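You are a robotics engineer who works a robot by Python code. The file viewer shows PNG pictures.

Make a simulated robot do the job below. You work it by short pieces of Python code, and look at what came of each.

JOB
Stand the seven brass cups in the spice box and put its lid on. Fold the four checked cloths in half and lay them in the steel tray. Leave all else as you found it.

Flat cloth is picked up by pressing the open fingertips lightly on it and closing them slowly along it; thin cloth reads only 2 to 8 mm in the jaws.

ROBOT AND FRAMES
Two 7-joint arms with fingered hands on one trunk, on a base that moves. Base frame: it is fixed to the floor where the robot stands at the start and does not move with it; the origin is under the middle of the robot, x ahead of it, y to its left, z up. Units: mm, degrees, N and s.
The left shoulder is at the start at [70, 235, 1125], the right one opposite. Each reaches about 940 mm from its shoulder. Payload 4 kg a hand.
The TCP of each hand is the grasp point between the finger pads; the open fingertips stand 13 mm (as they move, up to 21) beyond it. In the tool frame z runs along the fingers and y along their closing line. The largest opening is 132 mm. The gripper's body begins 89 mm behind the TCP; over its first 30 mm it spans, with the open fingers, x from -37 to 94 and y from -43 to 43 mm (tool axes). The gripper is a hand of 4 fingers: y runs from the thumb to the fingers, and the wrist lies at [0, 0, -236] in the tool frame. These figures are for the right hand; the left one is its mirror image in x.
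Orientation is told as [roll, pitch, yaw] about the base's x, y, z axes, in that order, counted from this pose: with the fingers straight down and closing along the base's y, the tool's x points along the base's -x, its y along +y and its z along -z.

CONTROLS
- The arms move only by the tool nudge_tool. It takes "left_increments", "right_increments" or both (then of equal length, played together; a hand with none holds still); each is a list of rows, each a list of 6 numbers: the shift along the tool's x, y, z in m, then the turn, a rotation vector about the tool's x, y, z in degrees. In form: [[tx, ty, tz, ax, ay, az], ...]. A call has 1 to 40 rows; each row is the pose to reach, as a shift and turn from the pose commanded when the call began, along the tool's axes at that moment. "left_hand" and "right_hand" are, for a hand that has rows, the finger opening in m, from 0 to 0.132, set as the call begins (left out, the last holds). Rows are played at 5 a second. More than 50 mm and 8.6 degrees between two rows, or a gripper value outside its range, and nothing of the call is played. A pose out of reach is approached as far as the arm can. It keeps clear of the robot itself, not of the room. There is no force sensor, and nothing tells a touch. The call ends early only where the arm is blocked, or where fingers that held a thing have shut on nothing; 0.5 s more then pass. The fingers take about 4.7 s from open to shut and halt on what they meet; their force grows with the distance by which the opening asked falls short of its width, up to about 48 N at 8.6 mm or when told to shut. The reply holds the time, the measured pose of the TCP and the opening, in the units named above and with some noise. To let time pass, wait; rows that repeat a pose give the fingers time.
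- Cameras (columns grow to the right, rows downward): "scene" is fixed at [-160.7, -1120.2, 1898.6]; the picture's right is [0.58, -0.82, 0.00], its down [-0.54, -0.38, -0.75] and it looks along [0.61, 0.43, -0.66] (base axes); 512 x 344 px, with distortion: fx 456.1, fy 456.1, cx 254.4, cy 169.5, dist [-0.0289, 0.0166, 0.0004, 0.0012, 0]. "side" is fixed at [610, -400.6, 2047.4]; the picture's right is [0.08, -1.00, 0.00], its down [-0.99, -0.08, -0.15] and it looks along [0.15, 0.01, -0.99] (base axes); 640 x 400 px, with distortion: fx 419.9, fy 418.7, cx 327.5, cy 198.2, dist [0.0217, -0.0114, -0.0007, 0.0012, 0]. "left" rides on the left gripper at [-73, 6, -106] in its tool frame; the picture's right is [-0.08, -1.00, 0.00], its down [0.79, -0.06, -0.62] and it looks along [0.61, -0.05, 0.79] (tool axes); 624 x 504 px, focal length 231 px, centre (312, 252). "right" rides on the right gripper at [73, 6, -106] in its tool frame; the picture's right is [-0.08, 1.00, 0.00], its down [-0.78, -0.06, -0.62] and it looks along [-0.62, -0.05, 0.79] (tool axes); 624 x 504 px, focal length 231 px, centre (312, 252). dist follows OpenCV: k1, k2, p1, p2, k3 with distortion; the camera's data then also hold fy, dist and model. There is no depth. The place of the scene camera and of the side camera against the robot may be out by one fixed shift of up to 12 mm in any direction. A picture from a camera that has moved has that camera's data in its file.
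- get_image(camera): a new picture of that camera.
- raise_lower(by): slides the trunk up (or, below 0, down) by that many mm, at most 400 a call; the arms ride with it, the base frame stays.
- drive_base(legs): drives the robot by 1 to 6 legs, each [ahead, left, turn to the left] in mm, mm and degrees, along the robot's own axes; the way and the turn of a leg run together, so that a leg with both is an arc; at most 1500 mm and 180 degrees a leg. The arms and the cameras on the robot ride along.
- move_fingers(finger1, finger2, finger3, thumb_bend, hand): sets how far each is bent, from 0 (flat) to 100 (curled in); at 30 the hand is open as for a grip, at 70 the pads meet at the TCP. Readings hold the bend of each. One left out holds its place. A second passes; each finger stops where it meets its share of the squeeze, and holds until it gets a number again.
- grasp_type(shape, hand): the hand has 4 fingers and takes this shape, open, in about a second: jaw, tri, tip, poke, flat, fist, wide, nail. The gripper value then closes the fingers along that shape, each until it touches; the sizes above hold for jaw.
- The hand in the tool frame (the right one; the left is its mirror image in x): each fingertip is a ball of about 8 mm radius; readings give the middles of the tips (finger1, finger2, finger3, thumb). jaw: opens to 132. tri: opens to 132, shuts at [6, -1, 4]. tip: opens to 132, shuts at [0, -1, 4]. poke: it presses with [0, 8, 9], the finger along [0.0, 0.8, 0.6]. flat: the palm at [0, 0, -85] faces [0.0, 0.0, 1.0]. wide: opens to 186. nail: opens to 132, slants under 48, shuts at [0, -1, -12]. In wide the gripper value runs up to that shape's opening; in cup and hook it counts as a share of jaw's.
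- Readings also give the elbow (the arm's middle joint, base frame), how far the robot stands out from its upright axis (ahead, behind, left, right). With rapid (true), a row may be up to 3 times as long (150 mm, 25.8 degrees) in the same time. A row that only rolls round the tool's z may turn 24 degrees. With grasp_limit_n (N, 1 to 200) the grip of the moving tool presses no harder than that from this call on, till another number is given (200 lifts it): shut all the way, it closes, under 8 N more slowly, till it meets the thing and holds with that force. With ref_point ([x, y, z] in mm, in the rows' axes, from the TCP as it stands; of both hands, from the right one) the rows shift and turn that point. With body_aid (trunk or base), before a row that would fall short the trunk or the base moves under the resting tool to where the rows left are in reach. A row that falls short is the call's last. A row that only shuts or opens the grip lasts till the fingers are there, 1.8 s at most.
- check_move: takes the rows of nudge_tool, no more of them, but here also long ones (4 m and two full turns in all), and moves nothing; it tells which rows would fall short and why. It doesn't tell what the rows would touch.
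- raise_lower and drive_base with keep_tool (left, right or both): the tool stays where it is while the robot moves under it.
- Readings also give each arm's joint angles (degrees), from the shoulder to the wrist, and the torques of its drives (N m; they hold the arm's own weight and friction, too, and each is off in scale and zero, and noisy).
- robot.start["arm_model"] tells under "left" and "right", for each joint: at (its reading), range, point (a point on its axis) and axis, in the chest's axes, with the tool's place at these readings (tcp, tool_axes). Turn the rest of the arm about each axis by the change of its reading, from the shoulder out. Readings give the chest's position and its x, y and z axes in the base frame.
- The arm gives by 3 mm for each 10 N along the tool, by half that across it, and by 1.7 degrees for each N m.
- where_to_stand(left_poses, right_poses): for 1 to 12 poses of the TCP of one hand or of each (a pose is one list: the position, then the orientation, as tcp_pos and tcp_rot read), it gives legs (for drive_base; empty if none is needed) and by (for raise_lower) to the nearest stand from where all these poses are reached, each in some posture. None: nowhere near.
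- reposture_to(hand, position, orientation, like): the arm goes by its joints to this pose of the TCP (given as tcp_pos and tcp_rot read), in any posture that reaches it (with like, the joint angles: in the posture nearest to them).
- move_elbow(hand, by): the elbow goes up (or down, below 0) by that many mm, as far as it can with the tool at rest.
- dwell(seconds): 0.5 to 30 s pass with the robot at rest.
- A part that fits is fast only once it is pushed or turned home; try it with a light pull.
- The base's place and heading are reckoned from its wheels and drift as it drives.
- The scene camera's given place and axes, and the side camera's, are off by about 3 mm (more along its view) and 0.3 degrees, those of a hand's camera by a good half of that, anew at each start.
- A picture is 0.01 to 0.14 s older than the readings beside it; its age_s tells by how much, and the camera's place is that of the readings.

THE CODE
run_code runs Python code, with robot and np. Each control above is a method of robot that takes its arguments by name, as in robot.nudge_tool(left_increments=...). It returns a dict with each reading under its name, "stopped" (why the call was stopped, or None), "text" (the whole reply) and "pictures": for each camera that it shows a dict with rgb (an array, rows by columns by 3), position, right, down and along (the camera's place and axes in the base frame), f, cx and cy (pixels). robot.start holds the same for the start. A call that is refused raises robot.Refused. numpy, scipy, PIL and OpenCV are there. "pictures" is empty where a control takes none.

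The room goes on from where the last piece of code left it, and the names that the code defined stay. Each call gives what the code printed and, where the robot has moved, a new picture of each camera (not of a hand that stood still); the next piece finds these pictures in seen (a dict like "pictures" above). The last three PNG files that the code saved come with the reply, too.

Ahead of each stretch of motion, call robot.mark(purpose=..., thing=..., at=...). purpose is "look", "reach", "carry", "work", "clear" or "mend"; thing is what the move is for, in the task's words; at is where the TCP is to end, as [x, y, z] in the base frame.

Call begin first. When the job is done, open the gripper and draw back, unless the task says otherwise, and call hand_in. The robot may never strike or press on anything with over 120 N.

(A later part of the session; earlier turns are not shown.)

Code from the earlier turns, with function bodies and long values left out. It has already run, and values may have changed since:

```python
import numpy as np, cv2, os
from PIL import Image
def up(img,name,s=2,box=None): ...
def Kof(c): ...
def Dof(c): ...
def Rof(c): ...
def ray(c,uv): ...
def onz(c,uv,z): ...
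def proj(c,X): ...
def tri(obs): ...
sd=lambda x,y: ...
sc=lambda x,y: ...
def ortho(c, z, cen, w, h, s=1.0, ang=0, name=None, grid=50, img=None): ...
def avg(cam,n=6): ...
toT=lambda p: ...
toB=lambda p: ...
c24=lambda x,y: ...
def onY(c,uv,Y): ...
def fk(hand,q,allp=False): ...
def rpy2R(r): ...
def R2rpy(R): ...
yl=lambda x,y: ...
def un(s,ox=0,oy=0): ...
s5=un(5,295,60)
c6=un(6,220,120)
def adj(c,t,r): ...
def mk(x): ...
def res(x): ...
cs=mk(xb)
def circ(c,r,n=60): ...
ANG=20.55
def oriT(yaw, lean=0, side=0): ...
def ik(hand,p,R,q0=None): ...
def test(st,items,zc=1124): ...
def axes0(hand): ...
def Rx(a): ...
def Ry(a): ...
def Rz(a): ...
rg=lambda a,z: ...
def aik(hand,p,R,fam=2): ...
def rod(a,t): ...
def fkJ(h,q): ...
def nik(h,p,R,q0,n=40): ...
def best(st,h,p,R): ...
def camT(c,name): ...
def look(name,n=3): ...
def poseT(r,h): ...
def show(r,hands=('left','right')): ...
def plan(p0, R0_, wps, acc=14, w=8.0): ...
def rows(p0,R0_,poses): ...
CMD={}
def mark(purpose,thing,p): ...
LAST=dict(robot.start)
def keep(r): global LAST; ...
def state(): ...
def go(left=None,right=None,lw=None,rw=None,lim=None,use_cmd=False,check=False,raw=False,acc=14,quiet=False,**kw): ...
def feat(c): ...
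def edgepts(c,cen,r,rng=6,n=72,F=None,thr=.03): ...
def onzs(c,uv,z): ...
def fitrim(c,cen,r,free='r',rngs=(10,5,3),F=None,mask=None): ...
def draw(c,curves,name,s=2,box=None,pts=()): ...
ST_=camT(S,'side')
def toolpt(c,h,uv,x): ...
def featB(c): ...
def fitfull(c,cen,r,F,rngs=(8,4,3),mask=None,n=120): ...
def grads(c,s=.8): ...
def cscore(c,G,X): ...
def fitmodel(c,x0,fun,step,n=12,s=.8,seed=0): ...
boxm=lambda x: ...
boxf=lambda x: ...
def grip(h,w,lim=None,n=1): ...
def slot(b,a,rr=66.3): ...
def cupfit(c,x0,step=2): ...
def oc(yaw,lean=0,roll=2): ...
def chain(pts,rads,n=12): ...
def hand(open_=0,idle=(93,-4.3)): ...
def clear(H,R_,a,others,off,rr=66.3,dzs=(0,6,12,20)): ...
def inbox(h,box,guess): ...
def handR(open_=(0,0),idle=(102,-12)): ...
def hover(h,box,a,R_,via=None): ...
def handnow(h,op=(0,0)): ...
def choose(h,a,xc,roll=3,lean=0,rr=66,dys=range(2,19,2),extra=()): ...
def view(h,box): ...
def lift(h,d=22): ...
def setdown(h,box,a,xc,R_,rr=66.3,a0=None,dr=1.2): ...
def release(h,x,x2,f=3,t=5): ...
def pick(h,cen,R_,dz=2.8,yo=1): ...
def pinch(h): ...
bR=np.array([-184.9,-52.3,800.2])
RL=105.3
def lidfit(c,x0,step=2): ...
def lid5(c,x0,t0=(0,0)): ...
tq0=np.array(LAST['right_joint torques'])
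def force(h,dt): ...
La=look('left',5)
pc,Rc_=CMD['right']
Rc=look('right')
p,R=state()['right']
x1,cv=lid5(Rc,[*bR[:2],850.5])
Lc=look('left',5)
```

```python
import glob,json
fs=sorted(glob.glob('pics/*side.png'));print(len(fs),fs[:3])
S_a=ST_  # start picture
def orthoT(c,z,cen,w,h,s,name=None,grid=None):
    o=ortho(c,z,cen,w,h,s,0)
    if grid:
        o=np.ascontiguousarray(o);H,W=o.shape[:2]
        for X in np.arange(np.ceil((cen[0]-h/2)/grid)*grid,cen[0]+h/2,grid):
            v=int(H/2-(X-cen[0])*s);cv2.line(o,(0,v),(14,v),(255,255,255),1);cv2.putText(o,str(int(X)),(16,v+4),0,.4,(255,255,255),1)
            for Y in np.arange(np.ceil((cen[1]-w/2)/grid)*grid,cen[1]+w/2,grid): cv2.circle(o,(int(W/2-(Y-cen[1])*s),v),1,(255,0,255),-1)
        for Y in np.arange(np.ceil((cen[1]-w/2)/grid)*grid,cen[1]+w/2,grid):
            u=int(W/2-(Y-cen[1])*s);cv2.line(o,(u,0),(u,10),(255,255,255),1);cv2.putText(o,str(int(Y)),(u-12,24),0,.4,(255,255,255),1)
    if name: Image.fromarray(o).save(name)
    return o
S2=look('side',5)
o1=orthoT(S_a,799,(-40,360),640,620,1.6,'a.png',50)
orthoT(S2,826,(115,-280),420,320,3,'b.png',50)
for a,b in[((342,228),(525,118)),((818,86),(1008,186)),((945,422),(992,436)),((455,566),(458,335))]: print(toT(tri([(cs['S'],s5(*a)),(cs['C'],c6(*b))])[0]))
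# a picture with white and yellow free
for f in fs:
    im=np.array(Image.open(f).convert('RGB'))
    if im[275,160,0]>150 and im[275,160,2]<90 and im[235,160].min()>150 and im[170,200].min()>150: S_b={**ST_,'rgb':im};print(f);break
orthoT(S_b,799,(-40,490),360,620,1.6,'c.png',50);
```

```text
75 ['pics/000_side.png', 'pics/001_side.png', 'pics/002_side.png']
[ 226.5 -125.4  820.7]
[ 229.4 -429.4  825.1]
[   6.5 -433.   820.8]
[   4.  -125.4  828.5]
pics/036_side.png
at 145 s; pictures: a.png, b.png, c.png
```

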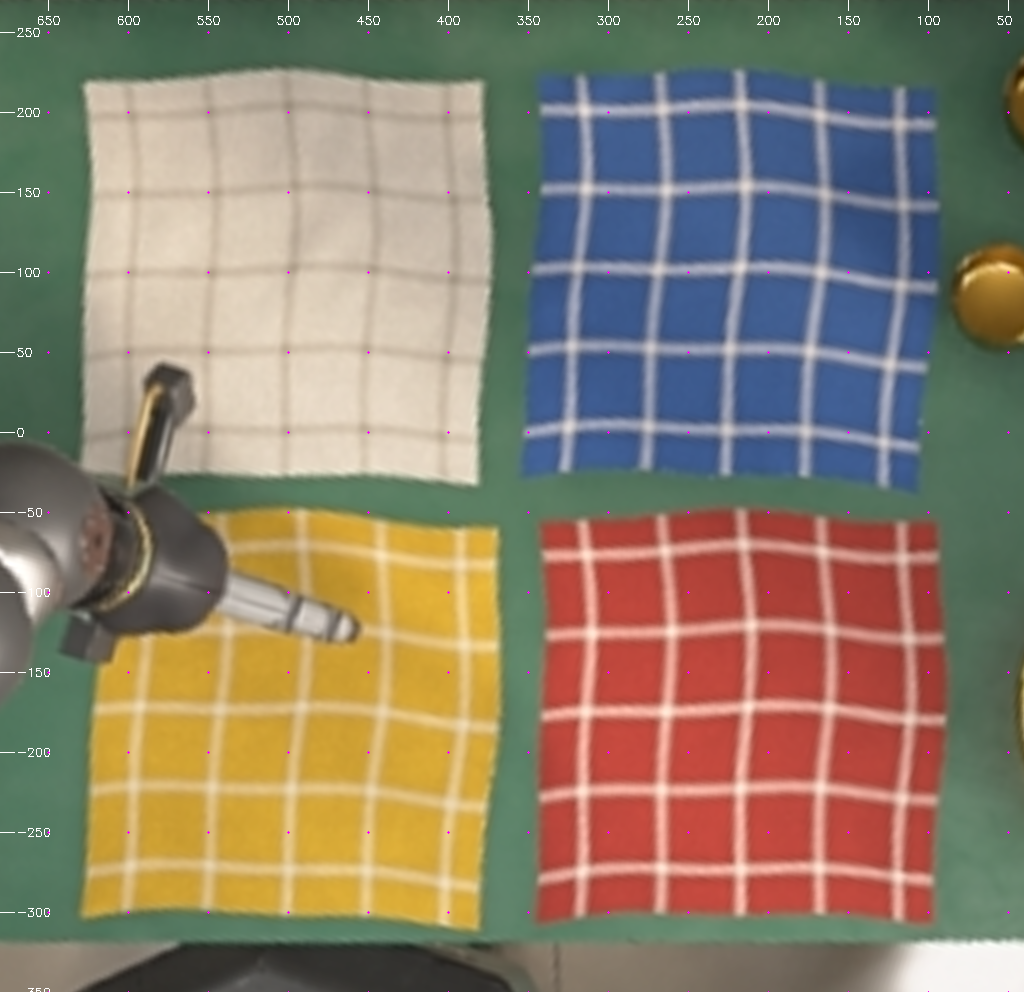

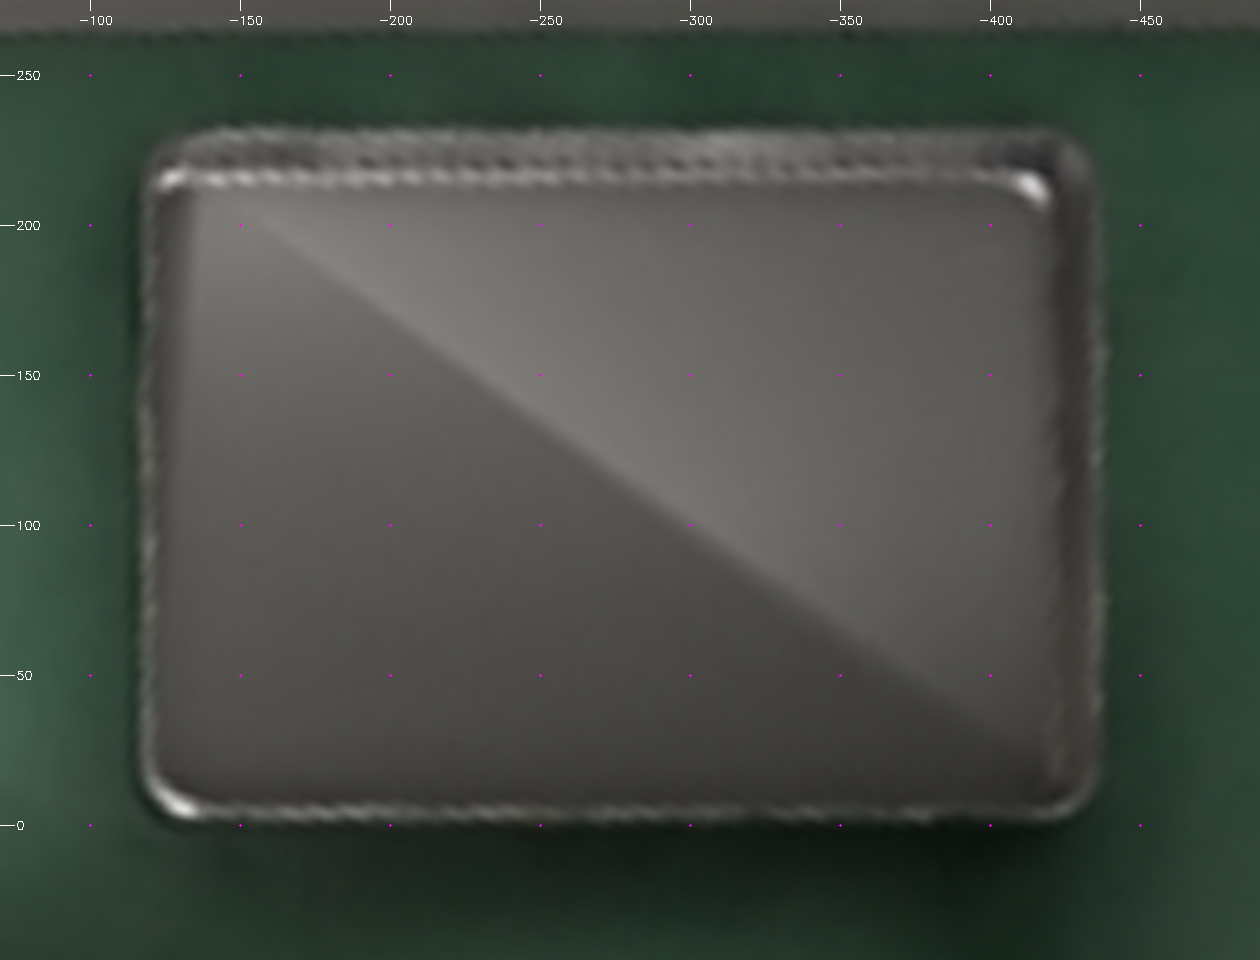

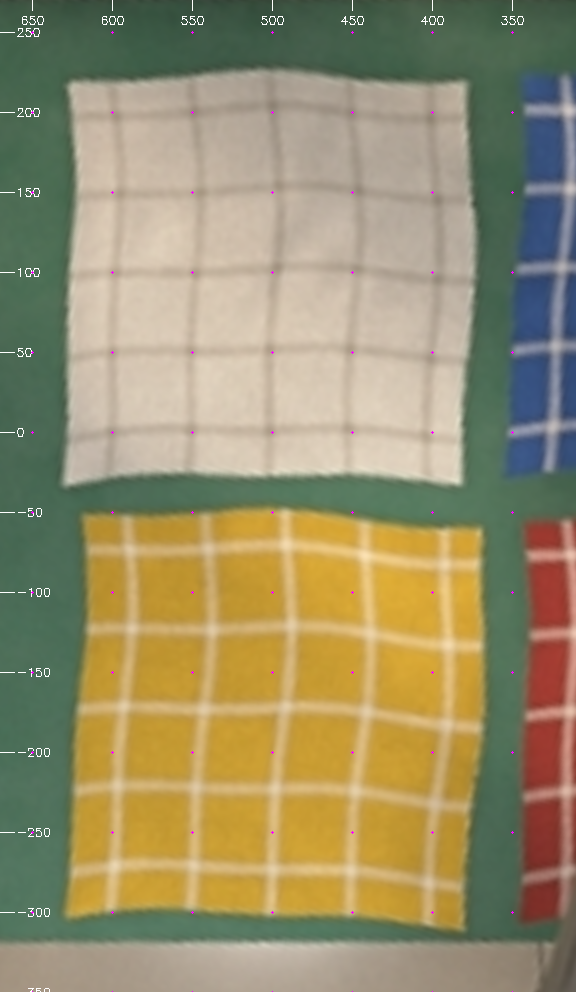

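```python
CL={'blue':((99.5,314),(90.5,130)),'red':((-178.5,307),(-180,124)),'white':((95,592),(94,408)),'yellow':((-175.5,587),(-184,402))}
TR=np.array([117,-277.5])
def best2(st,h,p,R):
    Rh=Rz(np.radians(st[2]));o=np.array([st[0],st[1],st[3]])
    m,q,P_=nik(h,Rh.T@(np.array(p)-o),Rh.T@R,[90,25,-118,90,-55,0,-20],22);return round(float(m),1),q.round(),(Rh@P_[3]+o).round()
def clothposes(n): return [(h,[*CL[n][i],z],oriT(90)) for i,h in enumerate(('left','right')) for z in(808,950)]
trayp=[(h,[X,TR[1]+s*92,z],oriT(90,ln)) for h,s in(('left',1),('right',-1)) for X,z,ln in[(195,950,15),(76,812,15)]]
def score(st,ps): return min(best2(st,*p)[0] for p in ps)
for zc in(1360,):
  for X0 in(-520,-480):
    print('zc',zc,'X0',X0)
    for Y0 in(-200,-140,-80,-20,40,100,160,220,280,340,400):
        st=(X0,Y0,0,zc);print(Y0,'tray',score(st,trayp) if Y0<110 else None,best2(st,*trayp[3])[2][1] if Y0<0 else '',*[f'{n} {score(st,clothposes(n))}' for n in CL if abs(CL[n][0][1]-92-Y0)<330])
```

```text
zc 1360 X0 -520
-200 tray 16.0 -569.0
-140 tray 0.4 -549.0
-80 tray -175.1 -522.0 blue -271.1 red -28.7
-20 tray -247.7 -487.0 blue -243.1 red 7.1
40 tray -282.2  blue -201.3 red 10.3
100 tray -355.6  blue -6.2 red 10.2
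160 tray None  blue 12.7 red 12.4
220 tray None  blue 19.4 red 15.3 white -262.4 yellow 0.7
280 tray None  blue 6.3 red 11.5 white -228.7 yellow 10.2
340 tray None  blue -70.1 red 9.9 white -151.6 yellow 10.6
400 tray None  blue -244.3 red 10.5 white 1.3 yellow 11.2
zc 1360 X0 -480
-200 tray 23.1 -589.0
-140 tray 12.4 -571.0
-80 tray -47.0 -545.0 blue -264.7 red -24.8
-20 tray -158.5 -510.0 blue -192.4 red 5.8
40 tray -285.1  blue -44.9 red 3.7
100 tray -405.8  blue 12.1 red 3.7
160 tray None  blue 21.6 red 6.0
220 tray None  blue 21.8 red 9.2 white -259.1 yellow 0.4
280 tray None  blue 21.3 red 5.2 white -132.2 yellow 5.6
340 tray None  blue 10.1 red 3.3 white 0.8 yellow 3.9
400 tray None  blue -50.6 red 3.9 white 16.0 yellow 4.7
at 145 s; pictures: none, as the robot has not moved
```

```python
out=[]
for X0 in(-520,-500,-480,-460):
  for Y0 in(280,310,340,370):
    d=np.hypot(X0+297,Y0-626)
    if d<350: continue
    for ps in(0,8,15,22): out.append((score((X0,Y0,ps,1360),clothposes('white')),X0,Y0,ps,round(d)))
out.sort(reverse=True);print(out[:10])
for st in[(-505,-190,0,1360),(-500,-180,0,1360)]: print([best2(st,*p) for p in trayp])
for n,st in(('blue',(-500,170,0,1360)),('red',(-520,60,0,1360)),('yellow',(-520,300,0,1360))): print(n,score(st,clothposes(n)))
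```

```text
[(21.5, -460, 310, 15, 356), (21.0, -460, 280, 15, 382), (18.7, -480, 310, 15, 365), (17.3, -480, 280, 15, 391), (15.8, -460, 310, 8, 356), (15.4, -500, 340, 8, 351), (12.3, -480, 310, 8, 365), (11.7, -460, 310, 22, 356), (9.6, -460, 280, 22, 382), (8.5, -460, 280, 8, 382)]
[(17.5, array([  88.,   -5., -117.,   44.,  -61.,    5.,  -35.]), array([ -96.,  -14., 1336.])), (27.3, array([  72.,    4., -110.,   66.,  -56.,  -21.,  -29.]), array([-109.,   44., 1245.])), (26.5, array([  90.,   21., -115.,   65.,  -58.,   -0.,  -43.]), array([-103., -521., 1352.])), (33.9, array([  73.,   30., -109.,   82.,  -50.,  -22.,  -42.]), array([-141., -574., 1258.]))]
[(16.6, array([  88.,   -6., -117.,   45.,  -61.,    5.,  -34.]), array([ -92.,   -9., 1336.])), (26.0, array([  72.,    3., -111.,   66.,  -57.,  -21.,  -28.]), array([-104.,   46., 1245.])), (26.6, array([  91.,   23., -115.,   67.,  -57.,   -1.,  -43.]), array([-102., -522., 1353.])), (34.2, array([  73.,   32., -109.,   83.,  -50.,  -22.,  -43.]), array([-141., -574., 1259.]))]
blue 21.2
red 10.1
yellow 11.4
at 145 s; pictures: none, as the robot has not moved
```

```python
def base():
    x,y,hd=LAST['robot x, y, heading'];return np.r_[toT([x,y,0])[:2],hd-ANG]
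def rel(st_to,p,R):
    # pose (p,R) meant for stand st_to, expressed for the present stand
    b=base();Q=Rz(np.radians(b[2]-st_to[2]));return Q@(np.array(p,float)-[st_to[0],st_to[1],0])+[b[0],b[1],0],Q@R
def drive(st):
    b=base();th=np.radians(st[2]-b[2]);d=Rz(np.radians(b[2]))[:2,:2].T@(np.array(st[:2])-b[:2])
    if abs(th)>1e-3: d=np.linalg.solve(np.array([[np.sin(th),-(1-np.cos(th))],[1-np.cos(th),np.sin(th)]])/th,d)
    r=keep(robot.drive_base(legs=[[round(d[0],1),round(d[1],1),round(np.degrees(th),1)]]));show(LAST);print('base',base(),r['stopped']);return r
WO=np.array([-6,-9,0.])   # told minus world
pc,Rc_=CMD['right']
r=go(right=[([*pc[:2],915],None,25)],use_cmd=True)
Rc=look('right');x1,cv=lid5(Rc,[*bR[:2],850.5]);print('lid',x1)
stB=np.array([-500,170,0])+WO
mark('reach','blue cloth',[*CL['blue'][1],810])
keep(robot.grasp_type(shape='jaw',hand='right'));keep(robot.grasp_type(shape='jaw',hand='left'))
pl,Rl=rel(stB,np.array([*CL['blue'][0],885])+WO,oriT(90));pr,Rr=rel(stB,np.array([*CL['blue'][1],885])+WO,oriT(90));print(pl,pr)
r=go(left=[(pl,Rl,36)],right=[(pr*[.4,.4,0]+[pc[0]*.6,pc[1]*.6,915],None,36,60),(pr,Rr,36)],lw=50,rw=50,lim=200)
print(LAST['left_fingertips'],LAST['right_fingertips'])
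```

```text
rows 4
t 146.6 stopped None chest [351.5, -624.5, 1361.7]
right [-185.8  -51.5  915. ] [ 0.3  0.1 89.9] w 42.6 q [  87.    3. -113.  112.  -70.  -11.    8.] el [-151. -312. 1332.]
lid [-185.1  -54.6  849.2   -0.9    1.6]
[ 93.6  17.1 885. ] [  51.7 -162.3  885. ]
rows 11
t 151.6 stopped None chest [353.4, -625.9, 1359.4]
left [ 94.5  16.9 885.3] [ 0.   0.  79.7] w 50.2 q [  82.   19. -108.   68.  -68.    0.  -40.] el [ -67.  228. 1306.]
right [  51.8 -161.5  885.8] [-0.1  0.3 80. ] w 49.5 q [  87.    4. -118.   65.  -63.    8.  -27.] el [-152. -321. 1326.]
[[-23.8, 32.7, 4.8], [-0.1, 31.6, 4.8], [23.4, 33.2, 4.3], [0.0, -35.2, 3.9]] [[23.5, 32.3, 5.0], [-0.5, 31.8, 4.6], [-22.7, 32.6, 5.1], [-0.4, -35.3, 5.0]]
at 152 s; pictures: scene, right, left, side
```

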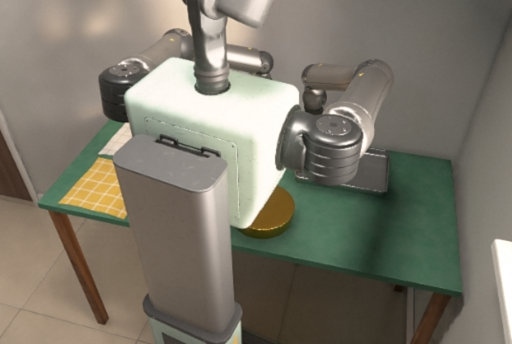

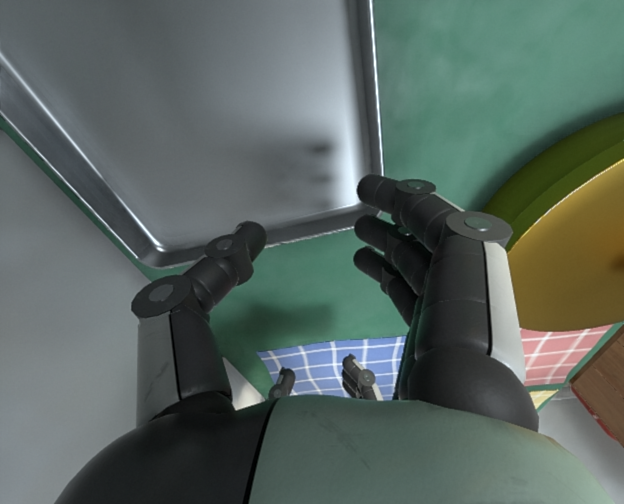

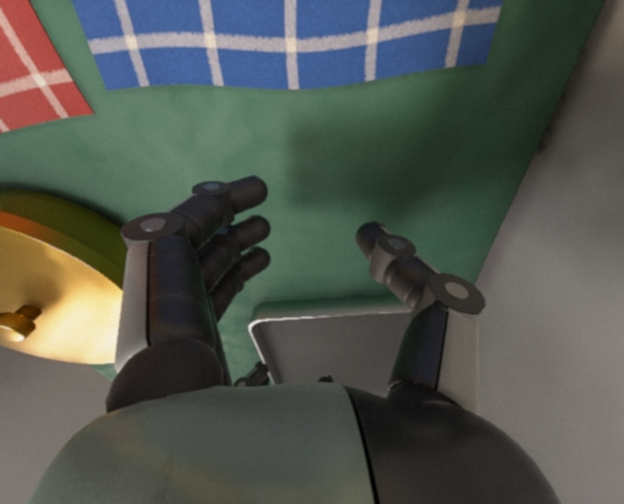

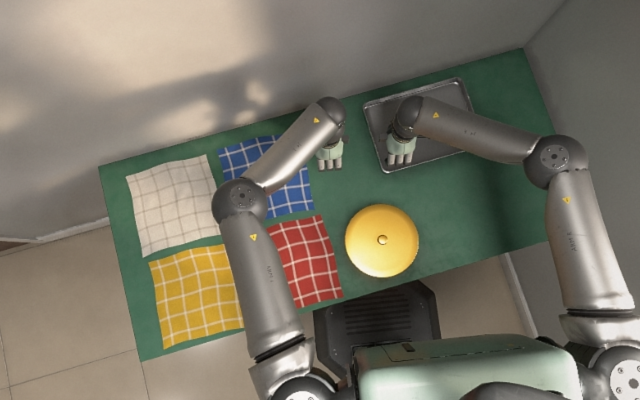

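```python
Rc=look('right');Lc=look('left')
def bm(x): return [circ([x[0],x[1],850.3+x[2]],RL,160),circ([x[0],x[1],836.8+x[2]],RL,160),circ([x[0],x[1],797.3+x[2]],101,160)]
for nm,c,b,box in(('R',Rc,[-185.5,-53.5,0],(440,90,624,350)),('L',Lc,[-184.5,-59.5,0],(0,160,184,380))):
    x_,_=fitmodel(c,b,bm,[2,2,1],n=3);print(nm,x_);draw(c,bm(x_),nm+'.png',4.5,box)
r=drive(stB)
```

```text
R [-191.   -50.    -5.5]
L [-187.8  -63.4   -1.8]
t 153.7 stopped None chest [305.4, -454.7, 1359.2]
left [ 94.4 301.3 885.6] [ 0.   0.  89.8] w 50.2 q [  82.   19. -108.   68.  -68.    0.  -40.] el [-102.  480. 1306.]
right [ 83.4 117.9 885.8] [ 0.   0.3 90.3] w 49.5 q [  87.    4. -118.   65.  -63.    8.  -27.] el [ -89.  -75. 1326.]
base [-507.5  161.5   -0.2] None
at 154 s; pictures: scene, right, left, side, R.png, L.png
```

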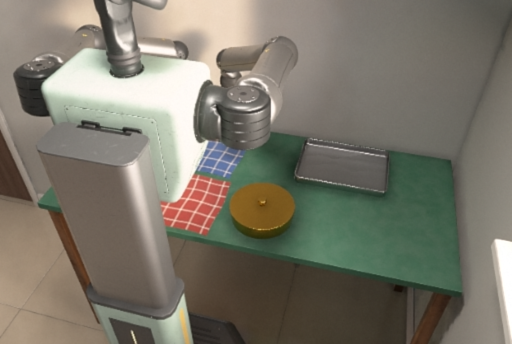

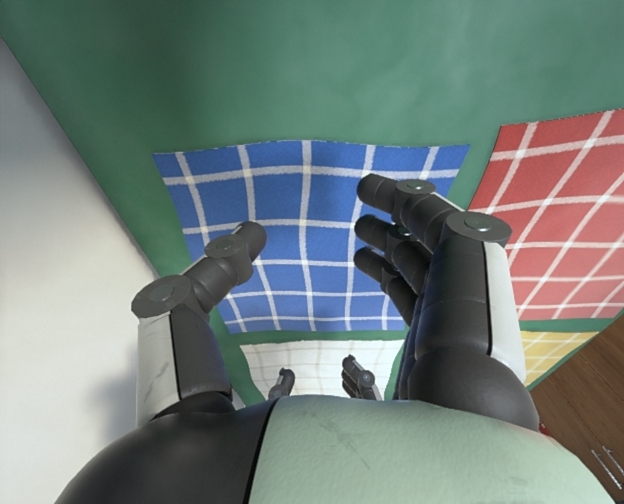

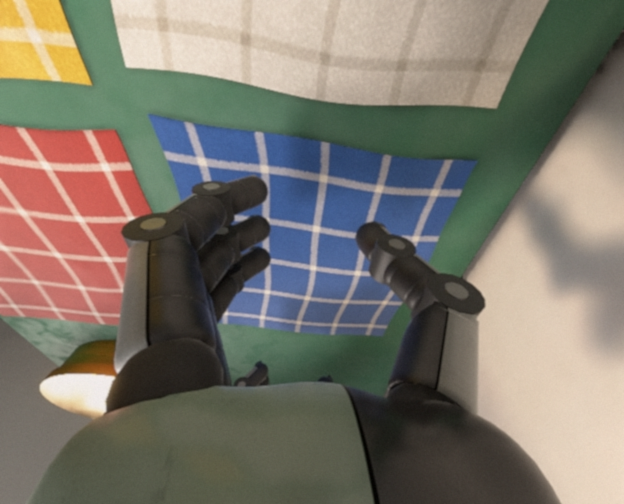

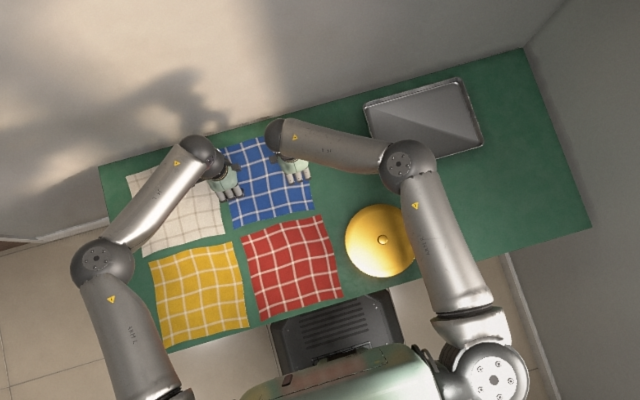

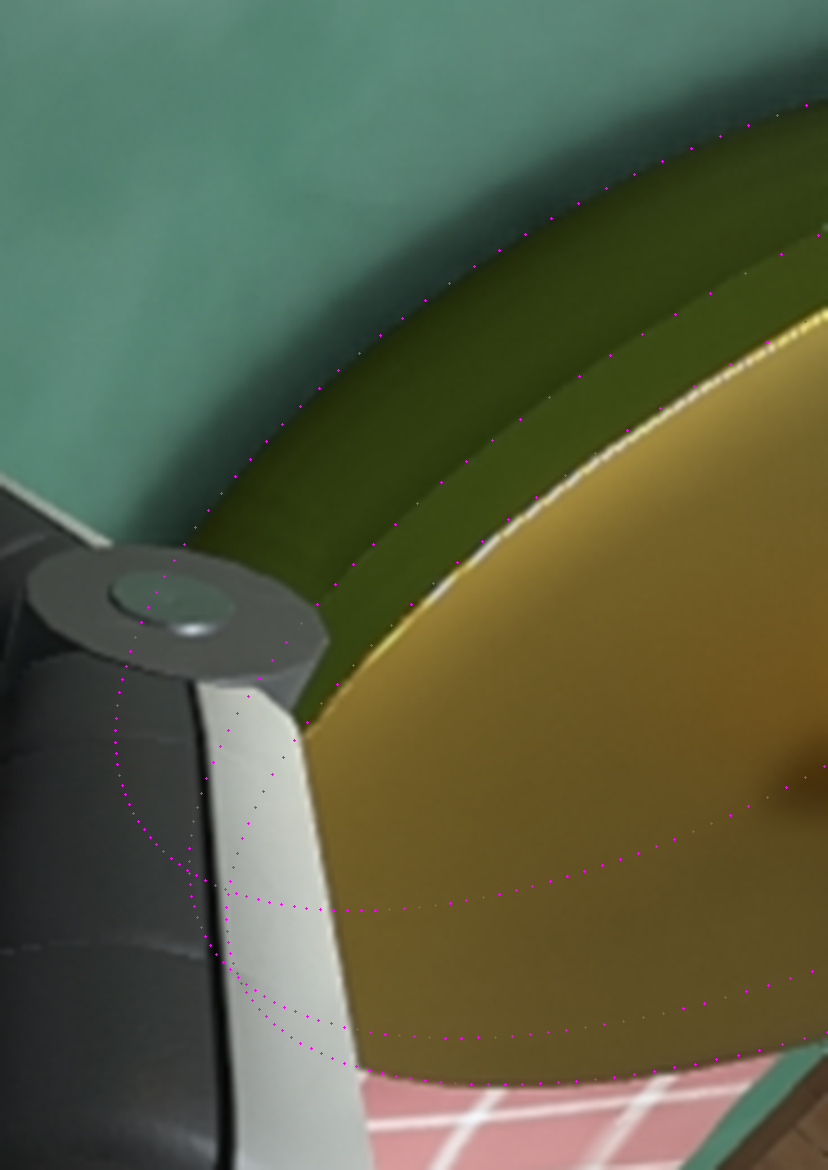

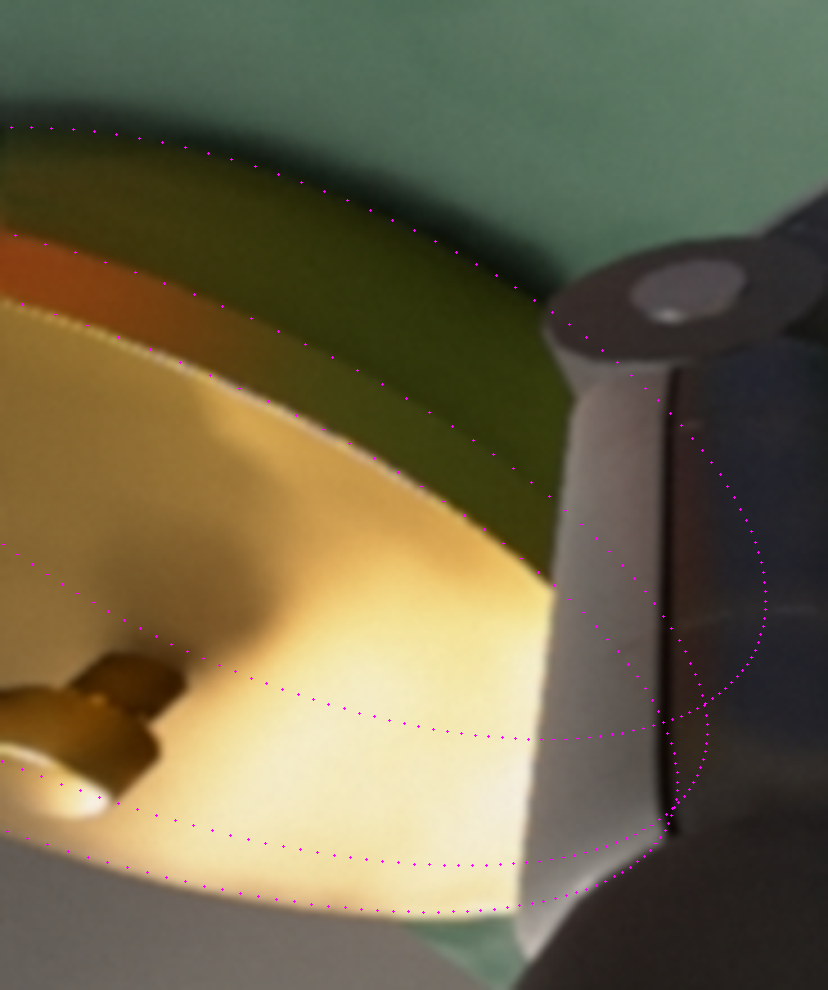

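```python
def both(cen,z=799,w=340,h=340,s=2.4,name='a.png',n=3):
    ims=[]
    for hd in('left','right'):
        c=look(hd,n);o=np.ascontiguousarray(orthoT(c,z,cen,w,h,s,None,25 if s>3 else 50));p=state()[hd][0]
        cv2.drawMarker(o,(int(o.shape[1]/2-(p[1]-cen[1])*s),int(o.shape[0]/2-(p[0]-cen[0])*s)),(0,255,0),cv2.MARKER_CROSS,14,1);ims.append(o)
    Image.fromarray(np.hstack(ims)).save(name)
both((90,212))
```

```text
at 154 s; pictures: a.png
```

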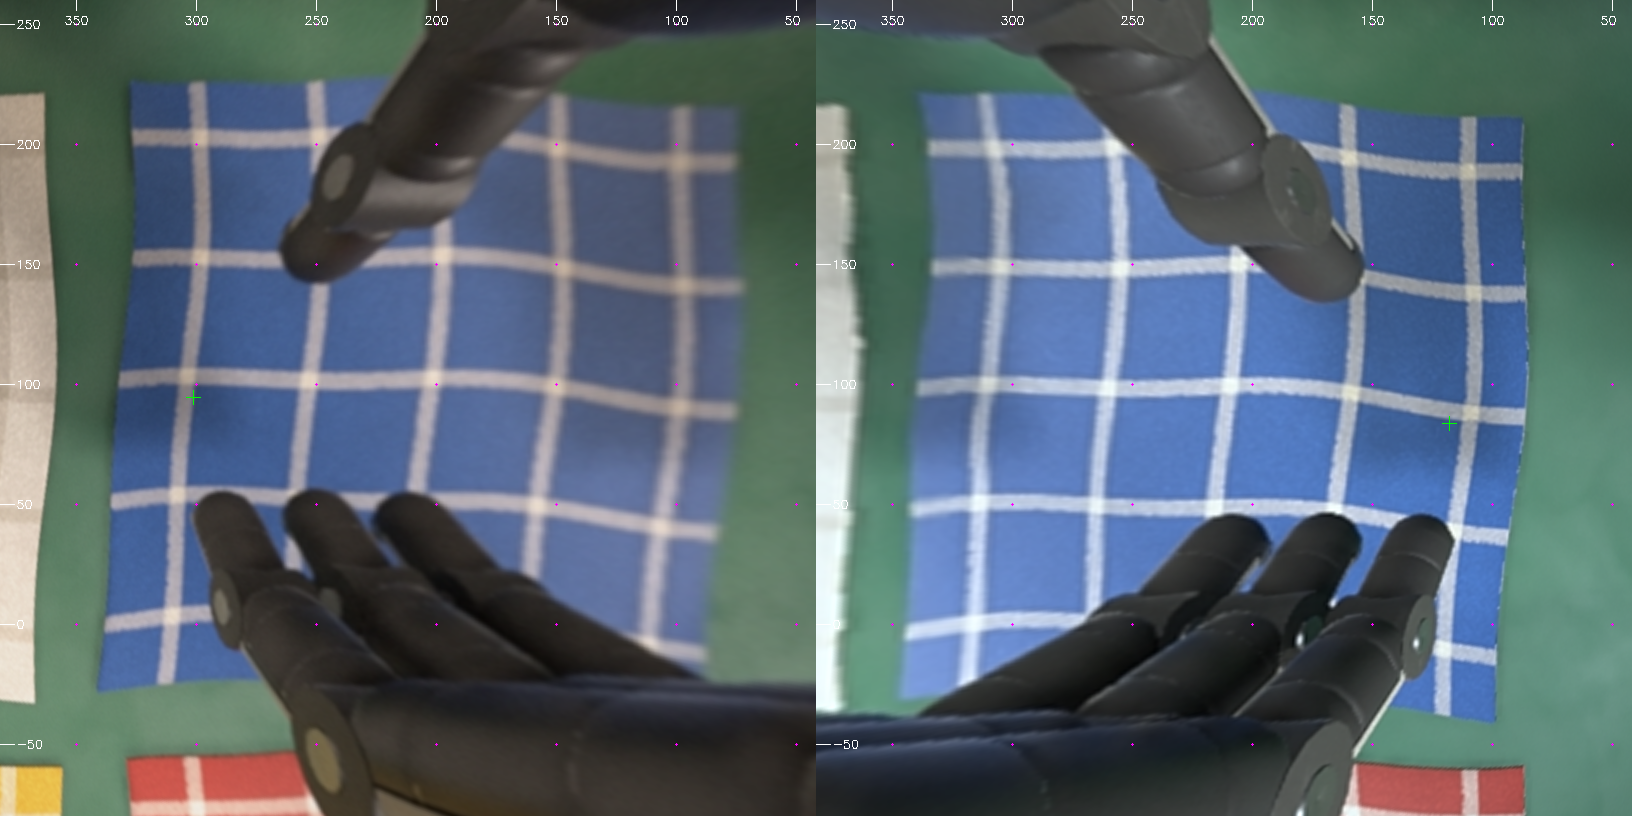

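```python
def tq(): return {h:np.array(LAST[h+'_joint torques']) for h in('left','right')}
def press(ml,mr,z=809):
    yaw=90+np.degrees(np.arctan2(-(ml[0]-mr[0]),ml[1]-mr[1]));R_=oriT(yaw);w={}
    for h,m in(('left',ml),('right',mr)):
        t=np.array([*m,0])+R_@[0,1.2,0];w[h]=[([*t[:2],824],R_,22,6),([*t[:2],z],R_,5)]
    t0=tq();r=go(**w)
    for h in w: print(h,'force',force(h,tq()[h]-t0[h]),LAST[h+'_fingertips'])
    return yaw
def hands(name='a.png',box=(60,60,564,420),s=1.7,n=3):
    up(np.hstack([look(h,n)['rgb'][box[1]:box[3],box[0]:box[2]] for h in('left','right')]),name,s)
mark('reach','blue cloth',[87,121,809])
yaw=press((100.5,297),(87.5,121));hands()
```

```text
rows 8
t 155.8 stopped None chest [303.2, -457.2, 1359.7]
left [100.2 296.3 815.7] [-0.  -0.1 85.8] w 50.8 q [  76.   13. -112.   55.  -62.    2.  -49.] el [-104.  443. 1264.]
right [ 86.2 120.3 812.4] [ 0.2  0.1 86. ] w 49.8 q [  78.   -2. -122.   49.  -58.   10.  -29.] el [-102.  -41. 1269.]
left force [  1.1  -0.4 -12.3] [[-23.8, 32.7, 4.8], [0.3, 33.2, 4.7], [23.4, 33.2, 4.3], [-0.1, -35.1, 2.7]]
right force [ 1.6  0.8 -7.8] [[23.5, 32.3, 5.0], [-0.8, 33.2, 5.3], [-22.7, 32.6, 5.1], [-0.4, -35.3, 5.0]]
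at 156 s; pictures: scene, right, left, side, a.png
```

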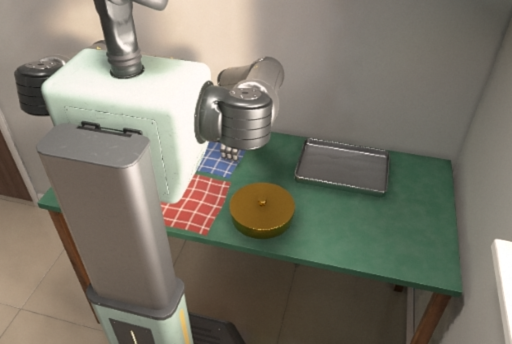

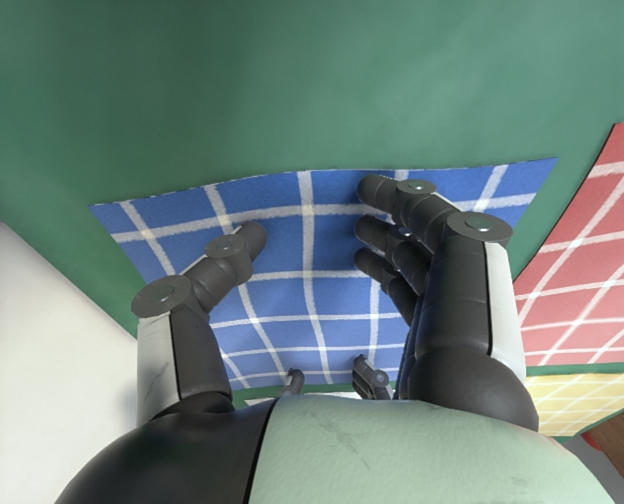

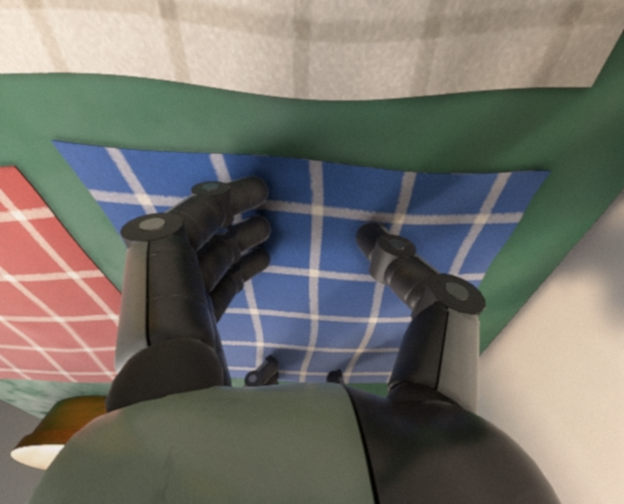

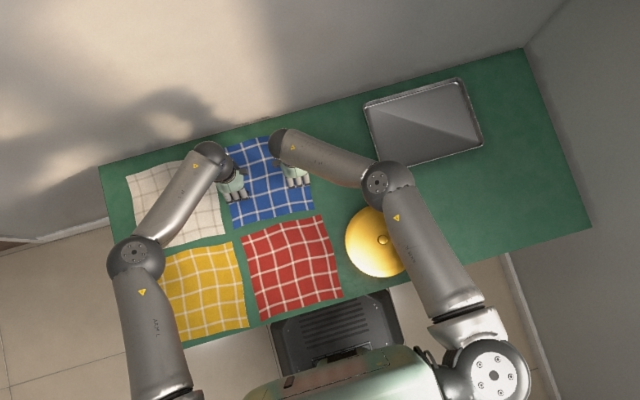

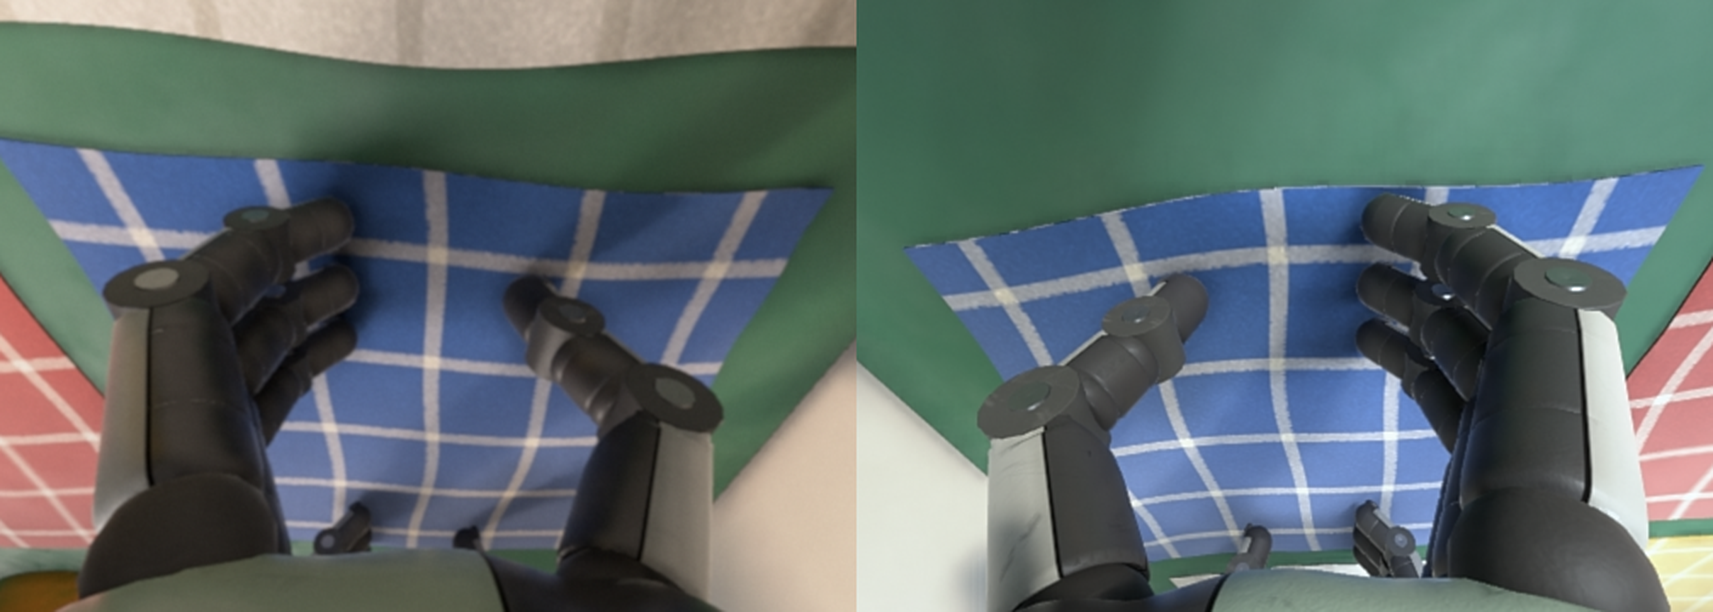

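```python
import inspect
show(LAST)
print(CMD)
print(base())
```

```text
t 155.8 stopped None chest [303.2, -457.2, 1359.7]
left [100.2 296.3 815.7] [-0.  -0.1 85.8] w 50.8 q [  76.   13. -112.   55.  -62.    2.  -49.] el [-104.  443. 1264.]
right [ 86.2 120.3 812.4] [ 0.2  0.1 86. ] w 49.8 q [  78.   -2. -122.   49.  -58.   10.  -29.] el [-102.  -41. 1269.]
{'left': (array([ 99.3, 297.1, 809. ]), array([[-0.1, -1. ,  0. ],
       [-1. ,  0.1,  0. ],
       [-0. ,  0. , -1. ]])), 'right': (array([ 86.3, 121.1, 809. ]), array([[-0.1, -1. ,  0. ],
       [-1. ,  0.1,  0. ],
       [-0. ,  0. , -1. ]]))}
[-507.5  161.3   -0.2]
at 156 s; pictures: none, as the robot has not moved
```

```python
hands('a.png')
c=look('side',3);up(c['rgb'],'b.png',2)
c=look('scene',3);up(c['rgb'],'c.png',2)
```

```text
at 156 s; pictures: a.png, b.png, c.png
```

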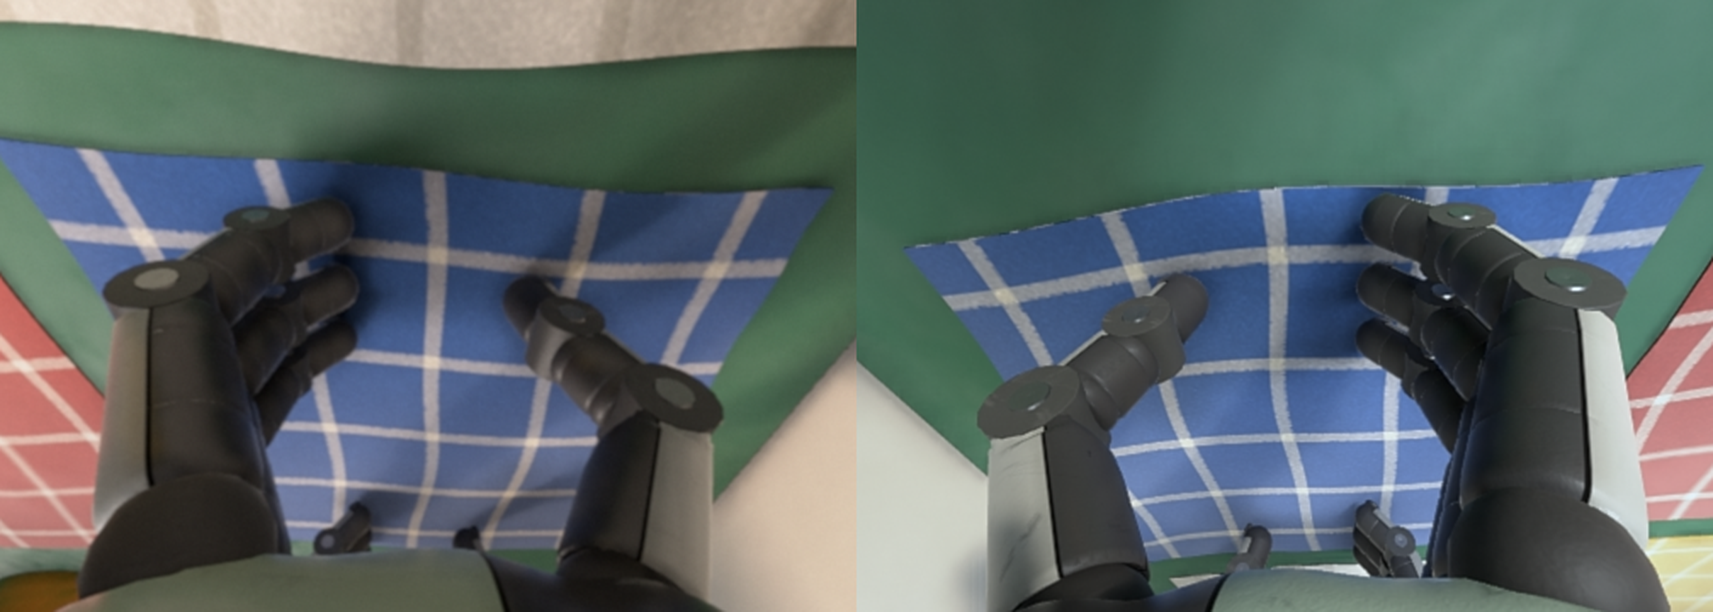

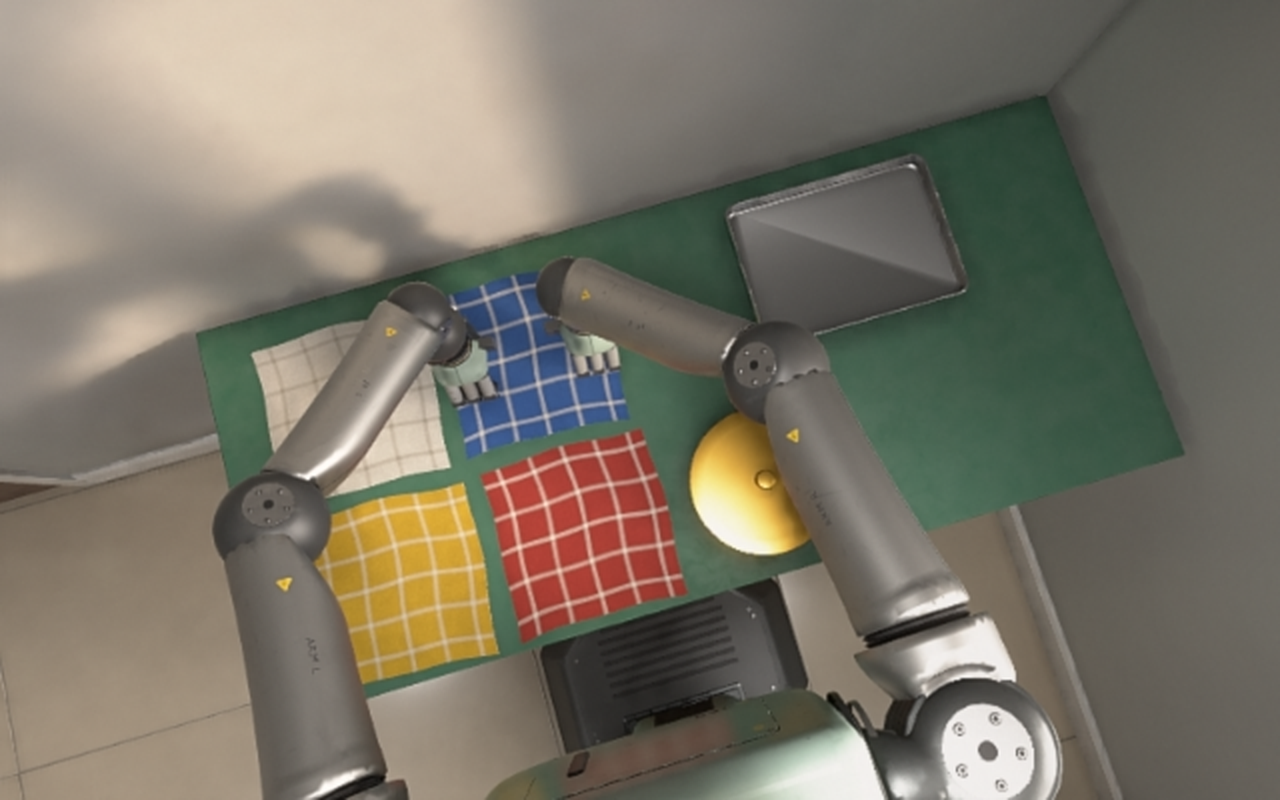

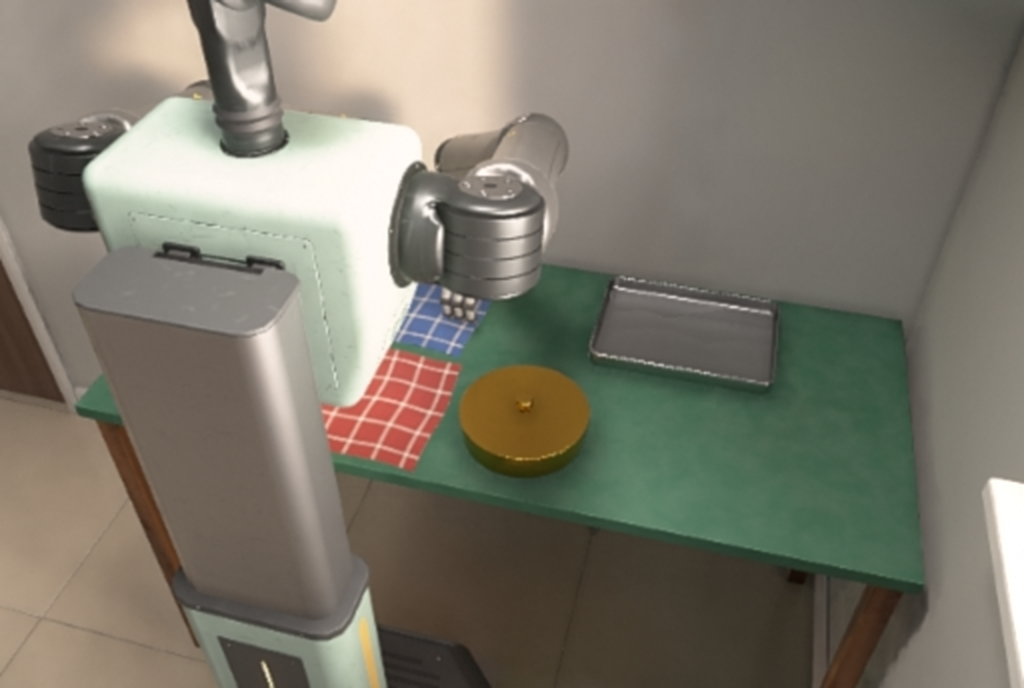

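```python
def grip2(w,lim=None,n=1):
    a={}
    for h in('left','right'): a[h+'_increments']=[[0]*6]*n;a[h+'_hand']=w/1000
    if lim: a['grasp_limit_n']=lim
    r=keep(robot.nudge_tool(**a));show(LAST)
    for h in('left','right'): print(h,LAST[h+'_gripper_width'],LAST[h+'_bend'],LAST[h+'_fingertips'])
    return r
mark('reach','blue checked cloth',CMD['right'][0])
r=grip2(0,20);print(r['text'][:300])
hands('a.png')
```

```text
t 158.7 stopped None chest [302.8, -457.6, 1359.4]
left [ 95.7 296.  814.3] [ 0.9 -0.7 86.2] w 18.2 q [  76.   12. -112.   54.  -62.    2.  -48.] el [-103.  439. 1263.]
right [ 85.2 120.2 809.9] [ 0.   0.2 85.8] w 12.2 q [  77.   -2. -122.   50.  -58.    9.  -29.] el [-102.  -41. 1268.]
left 18.2 [64.0, 70.0, 71.0, 67.0] [[-23.1, 18.3, 3.6], [-0.1, 8.2, 2.1], [23.6, 7.6, 1.7], [-0.3, -7.5, -1.6]]
right 12.2 [71.0, 64.0, 69.0, 77.0] [[23.7, 8.0, 2.6], [0.3, 18.2, 2.5], [-23.2, 11.9, 1.1], [0.4, 3.5, -5.2]]
time_s: 158.7
left_tcp_pos: [815.7, -119.2, 814.3]
left_tcp_rot: [0.9, -0.7, 106.7]
left_gripper_width: 18.2
left_shape: jaw
left_bend: [64.0, 70.0, 71.0, 67.0]
left_fingertips: [[-23.1, 18.3, 3.6], [-0.1, 8.2, 2.1], [23.6, 7.6, 1.7], [-0.3, -7.5, -1.6]]
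left_joint angles: [75.6, 12.3, -112.1, 54.3,
at 160 s; pictures: scene, right, left, side, a.png
```

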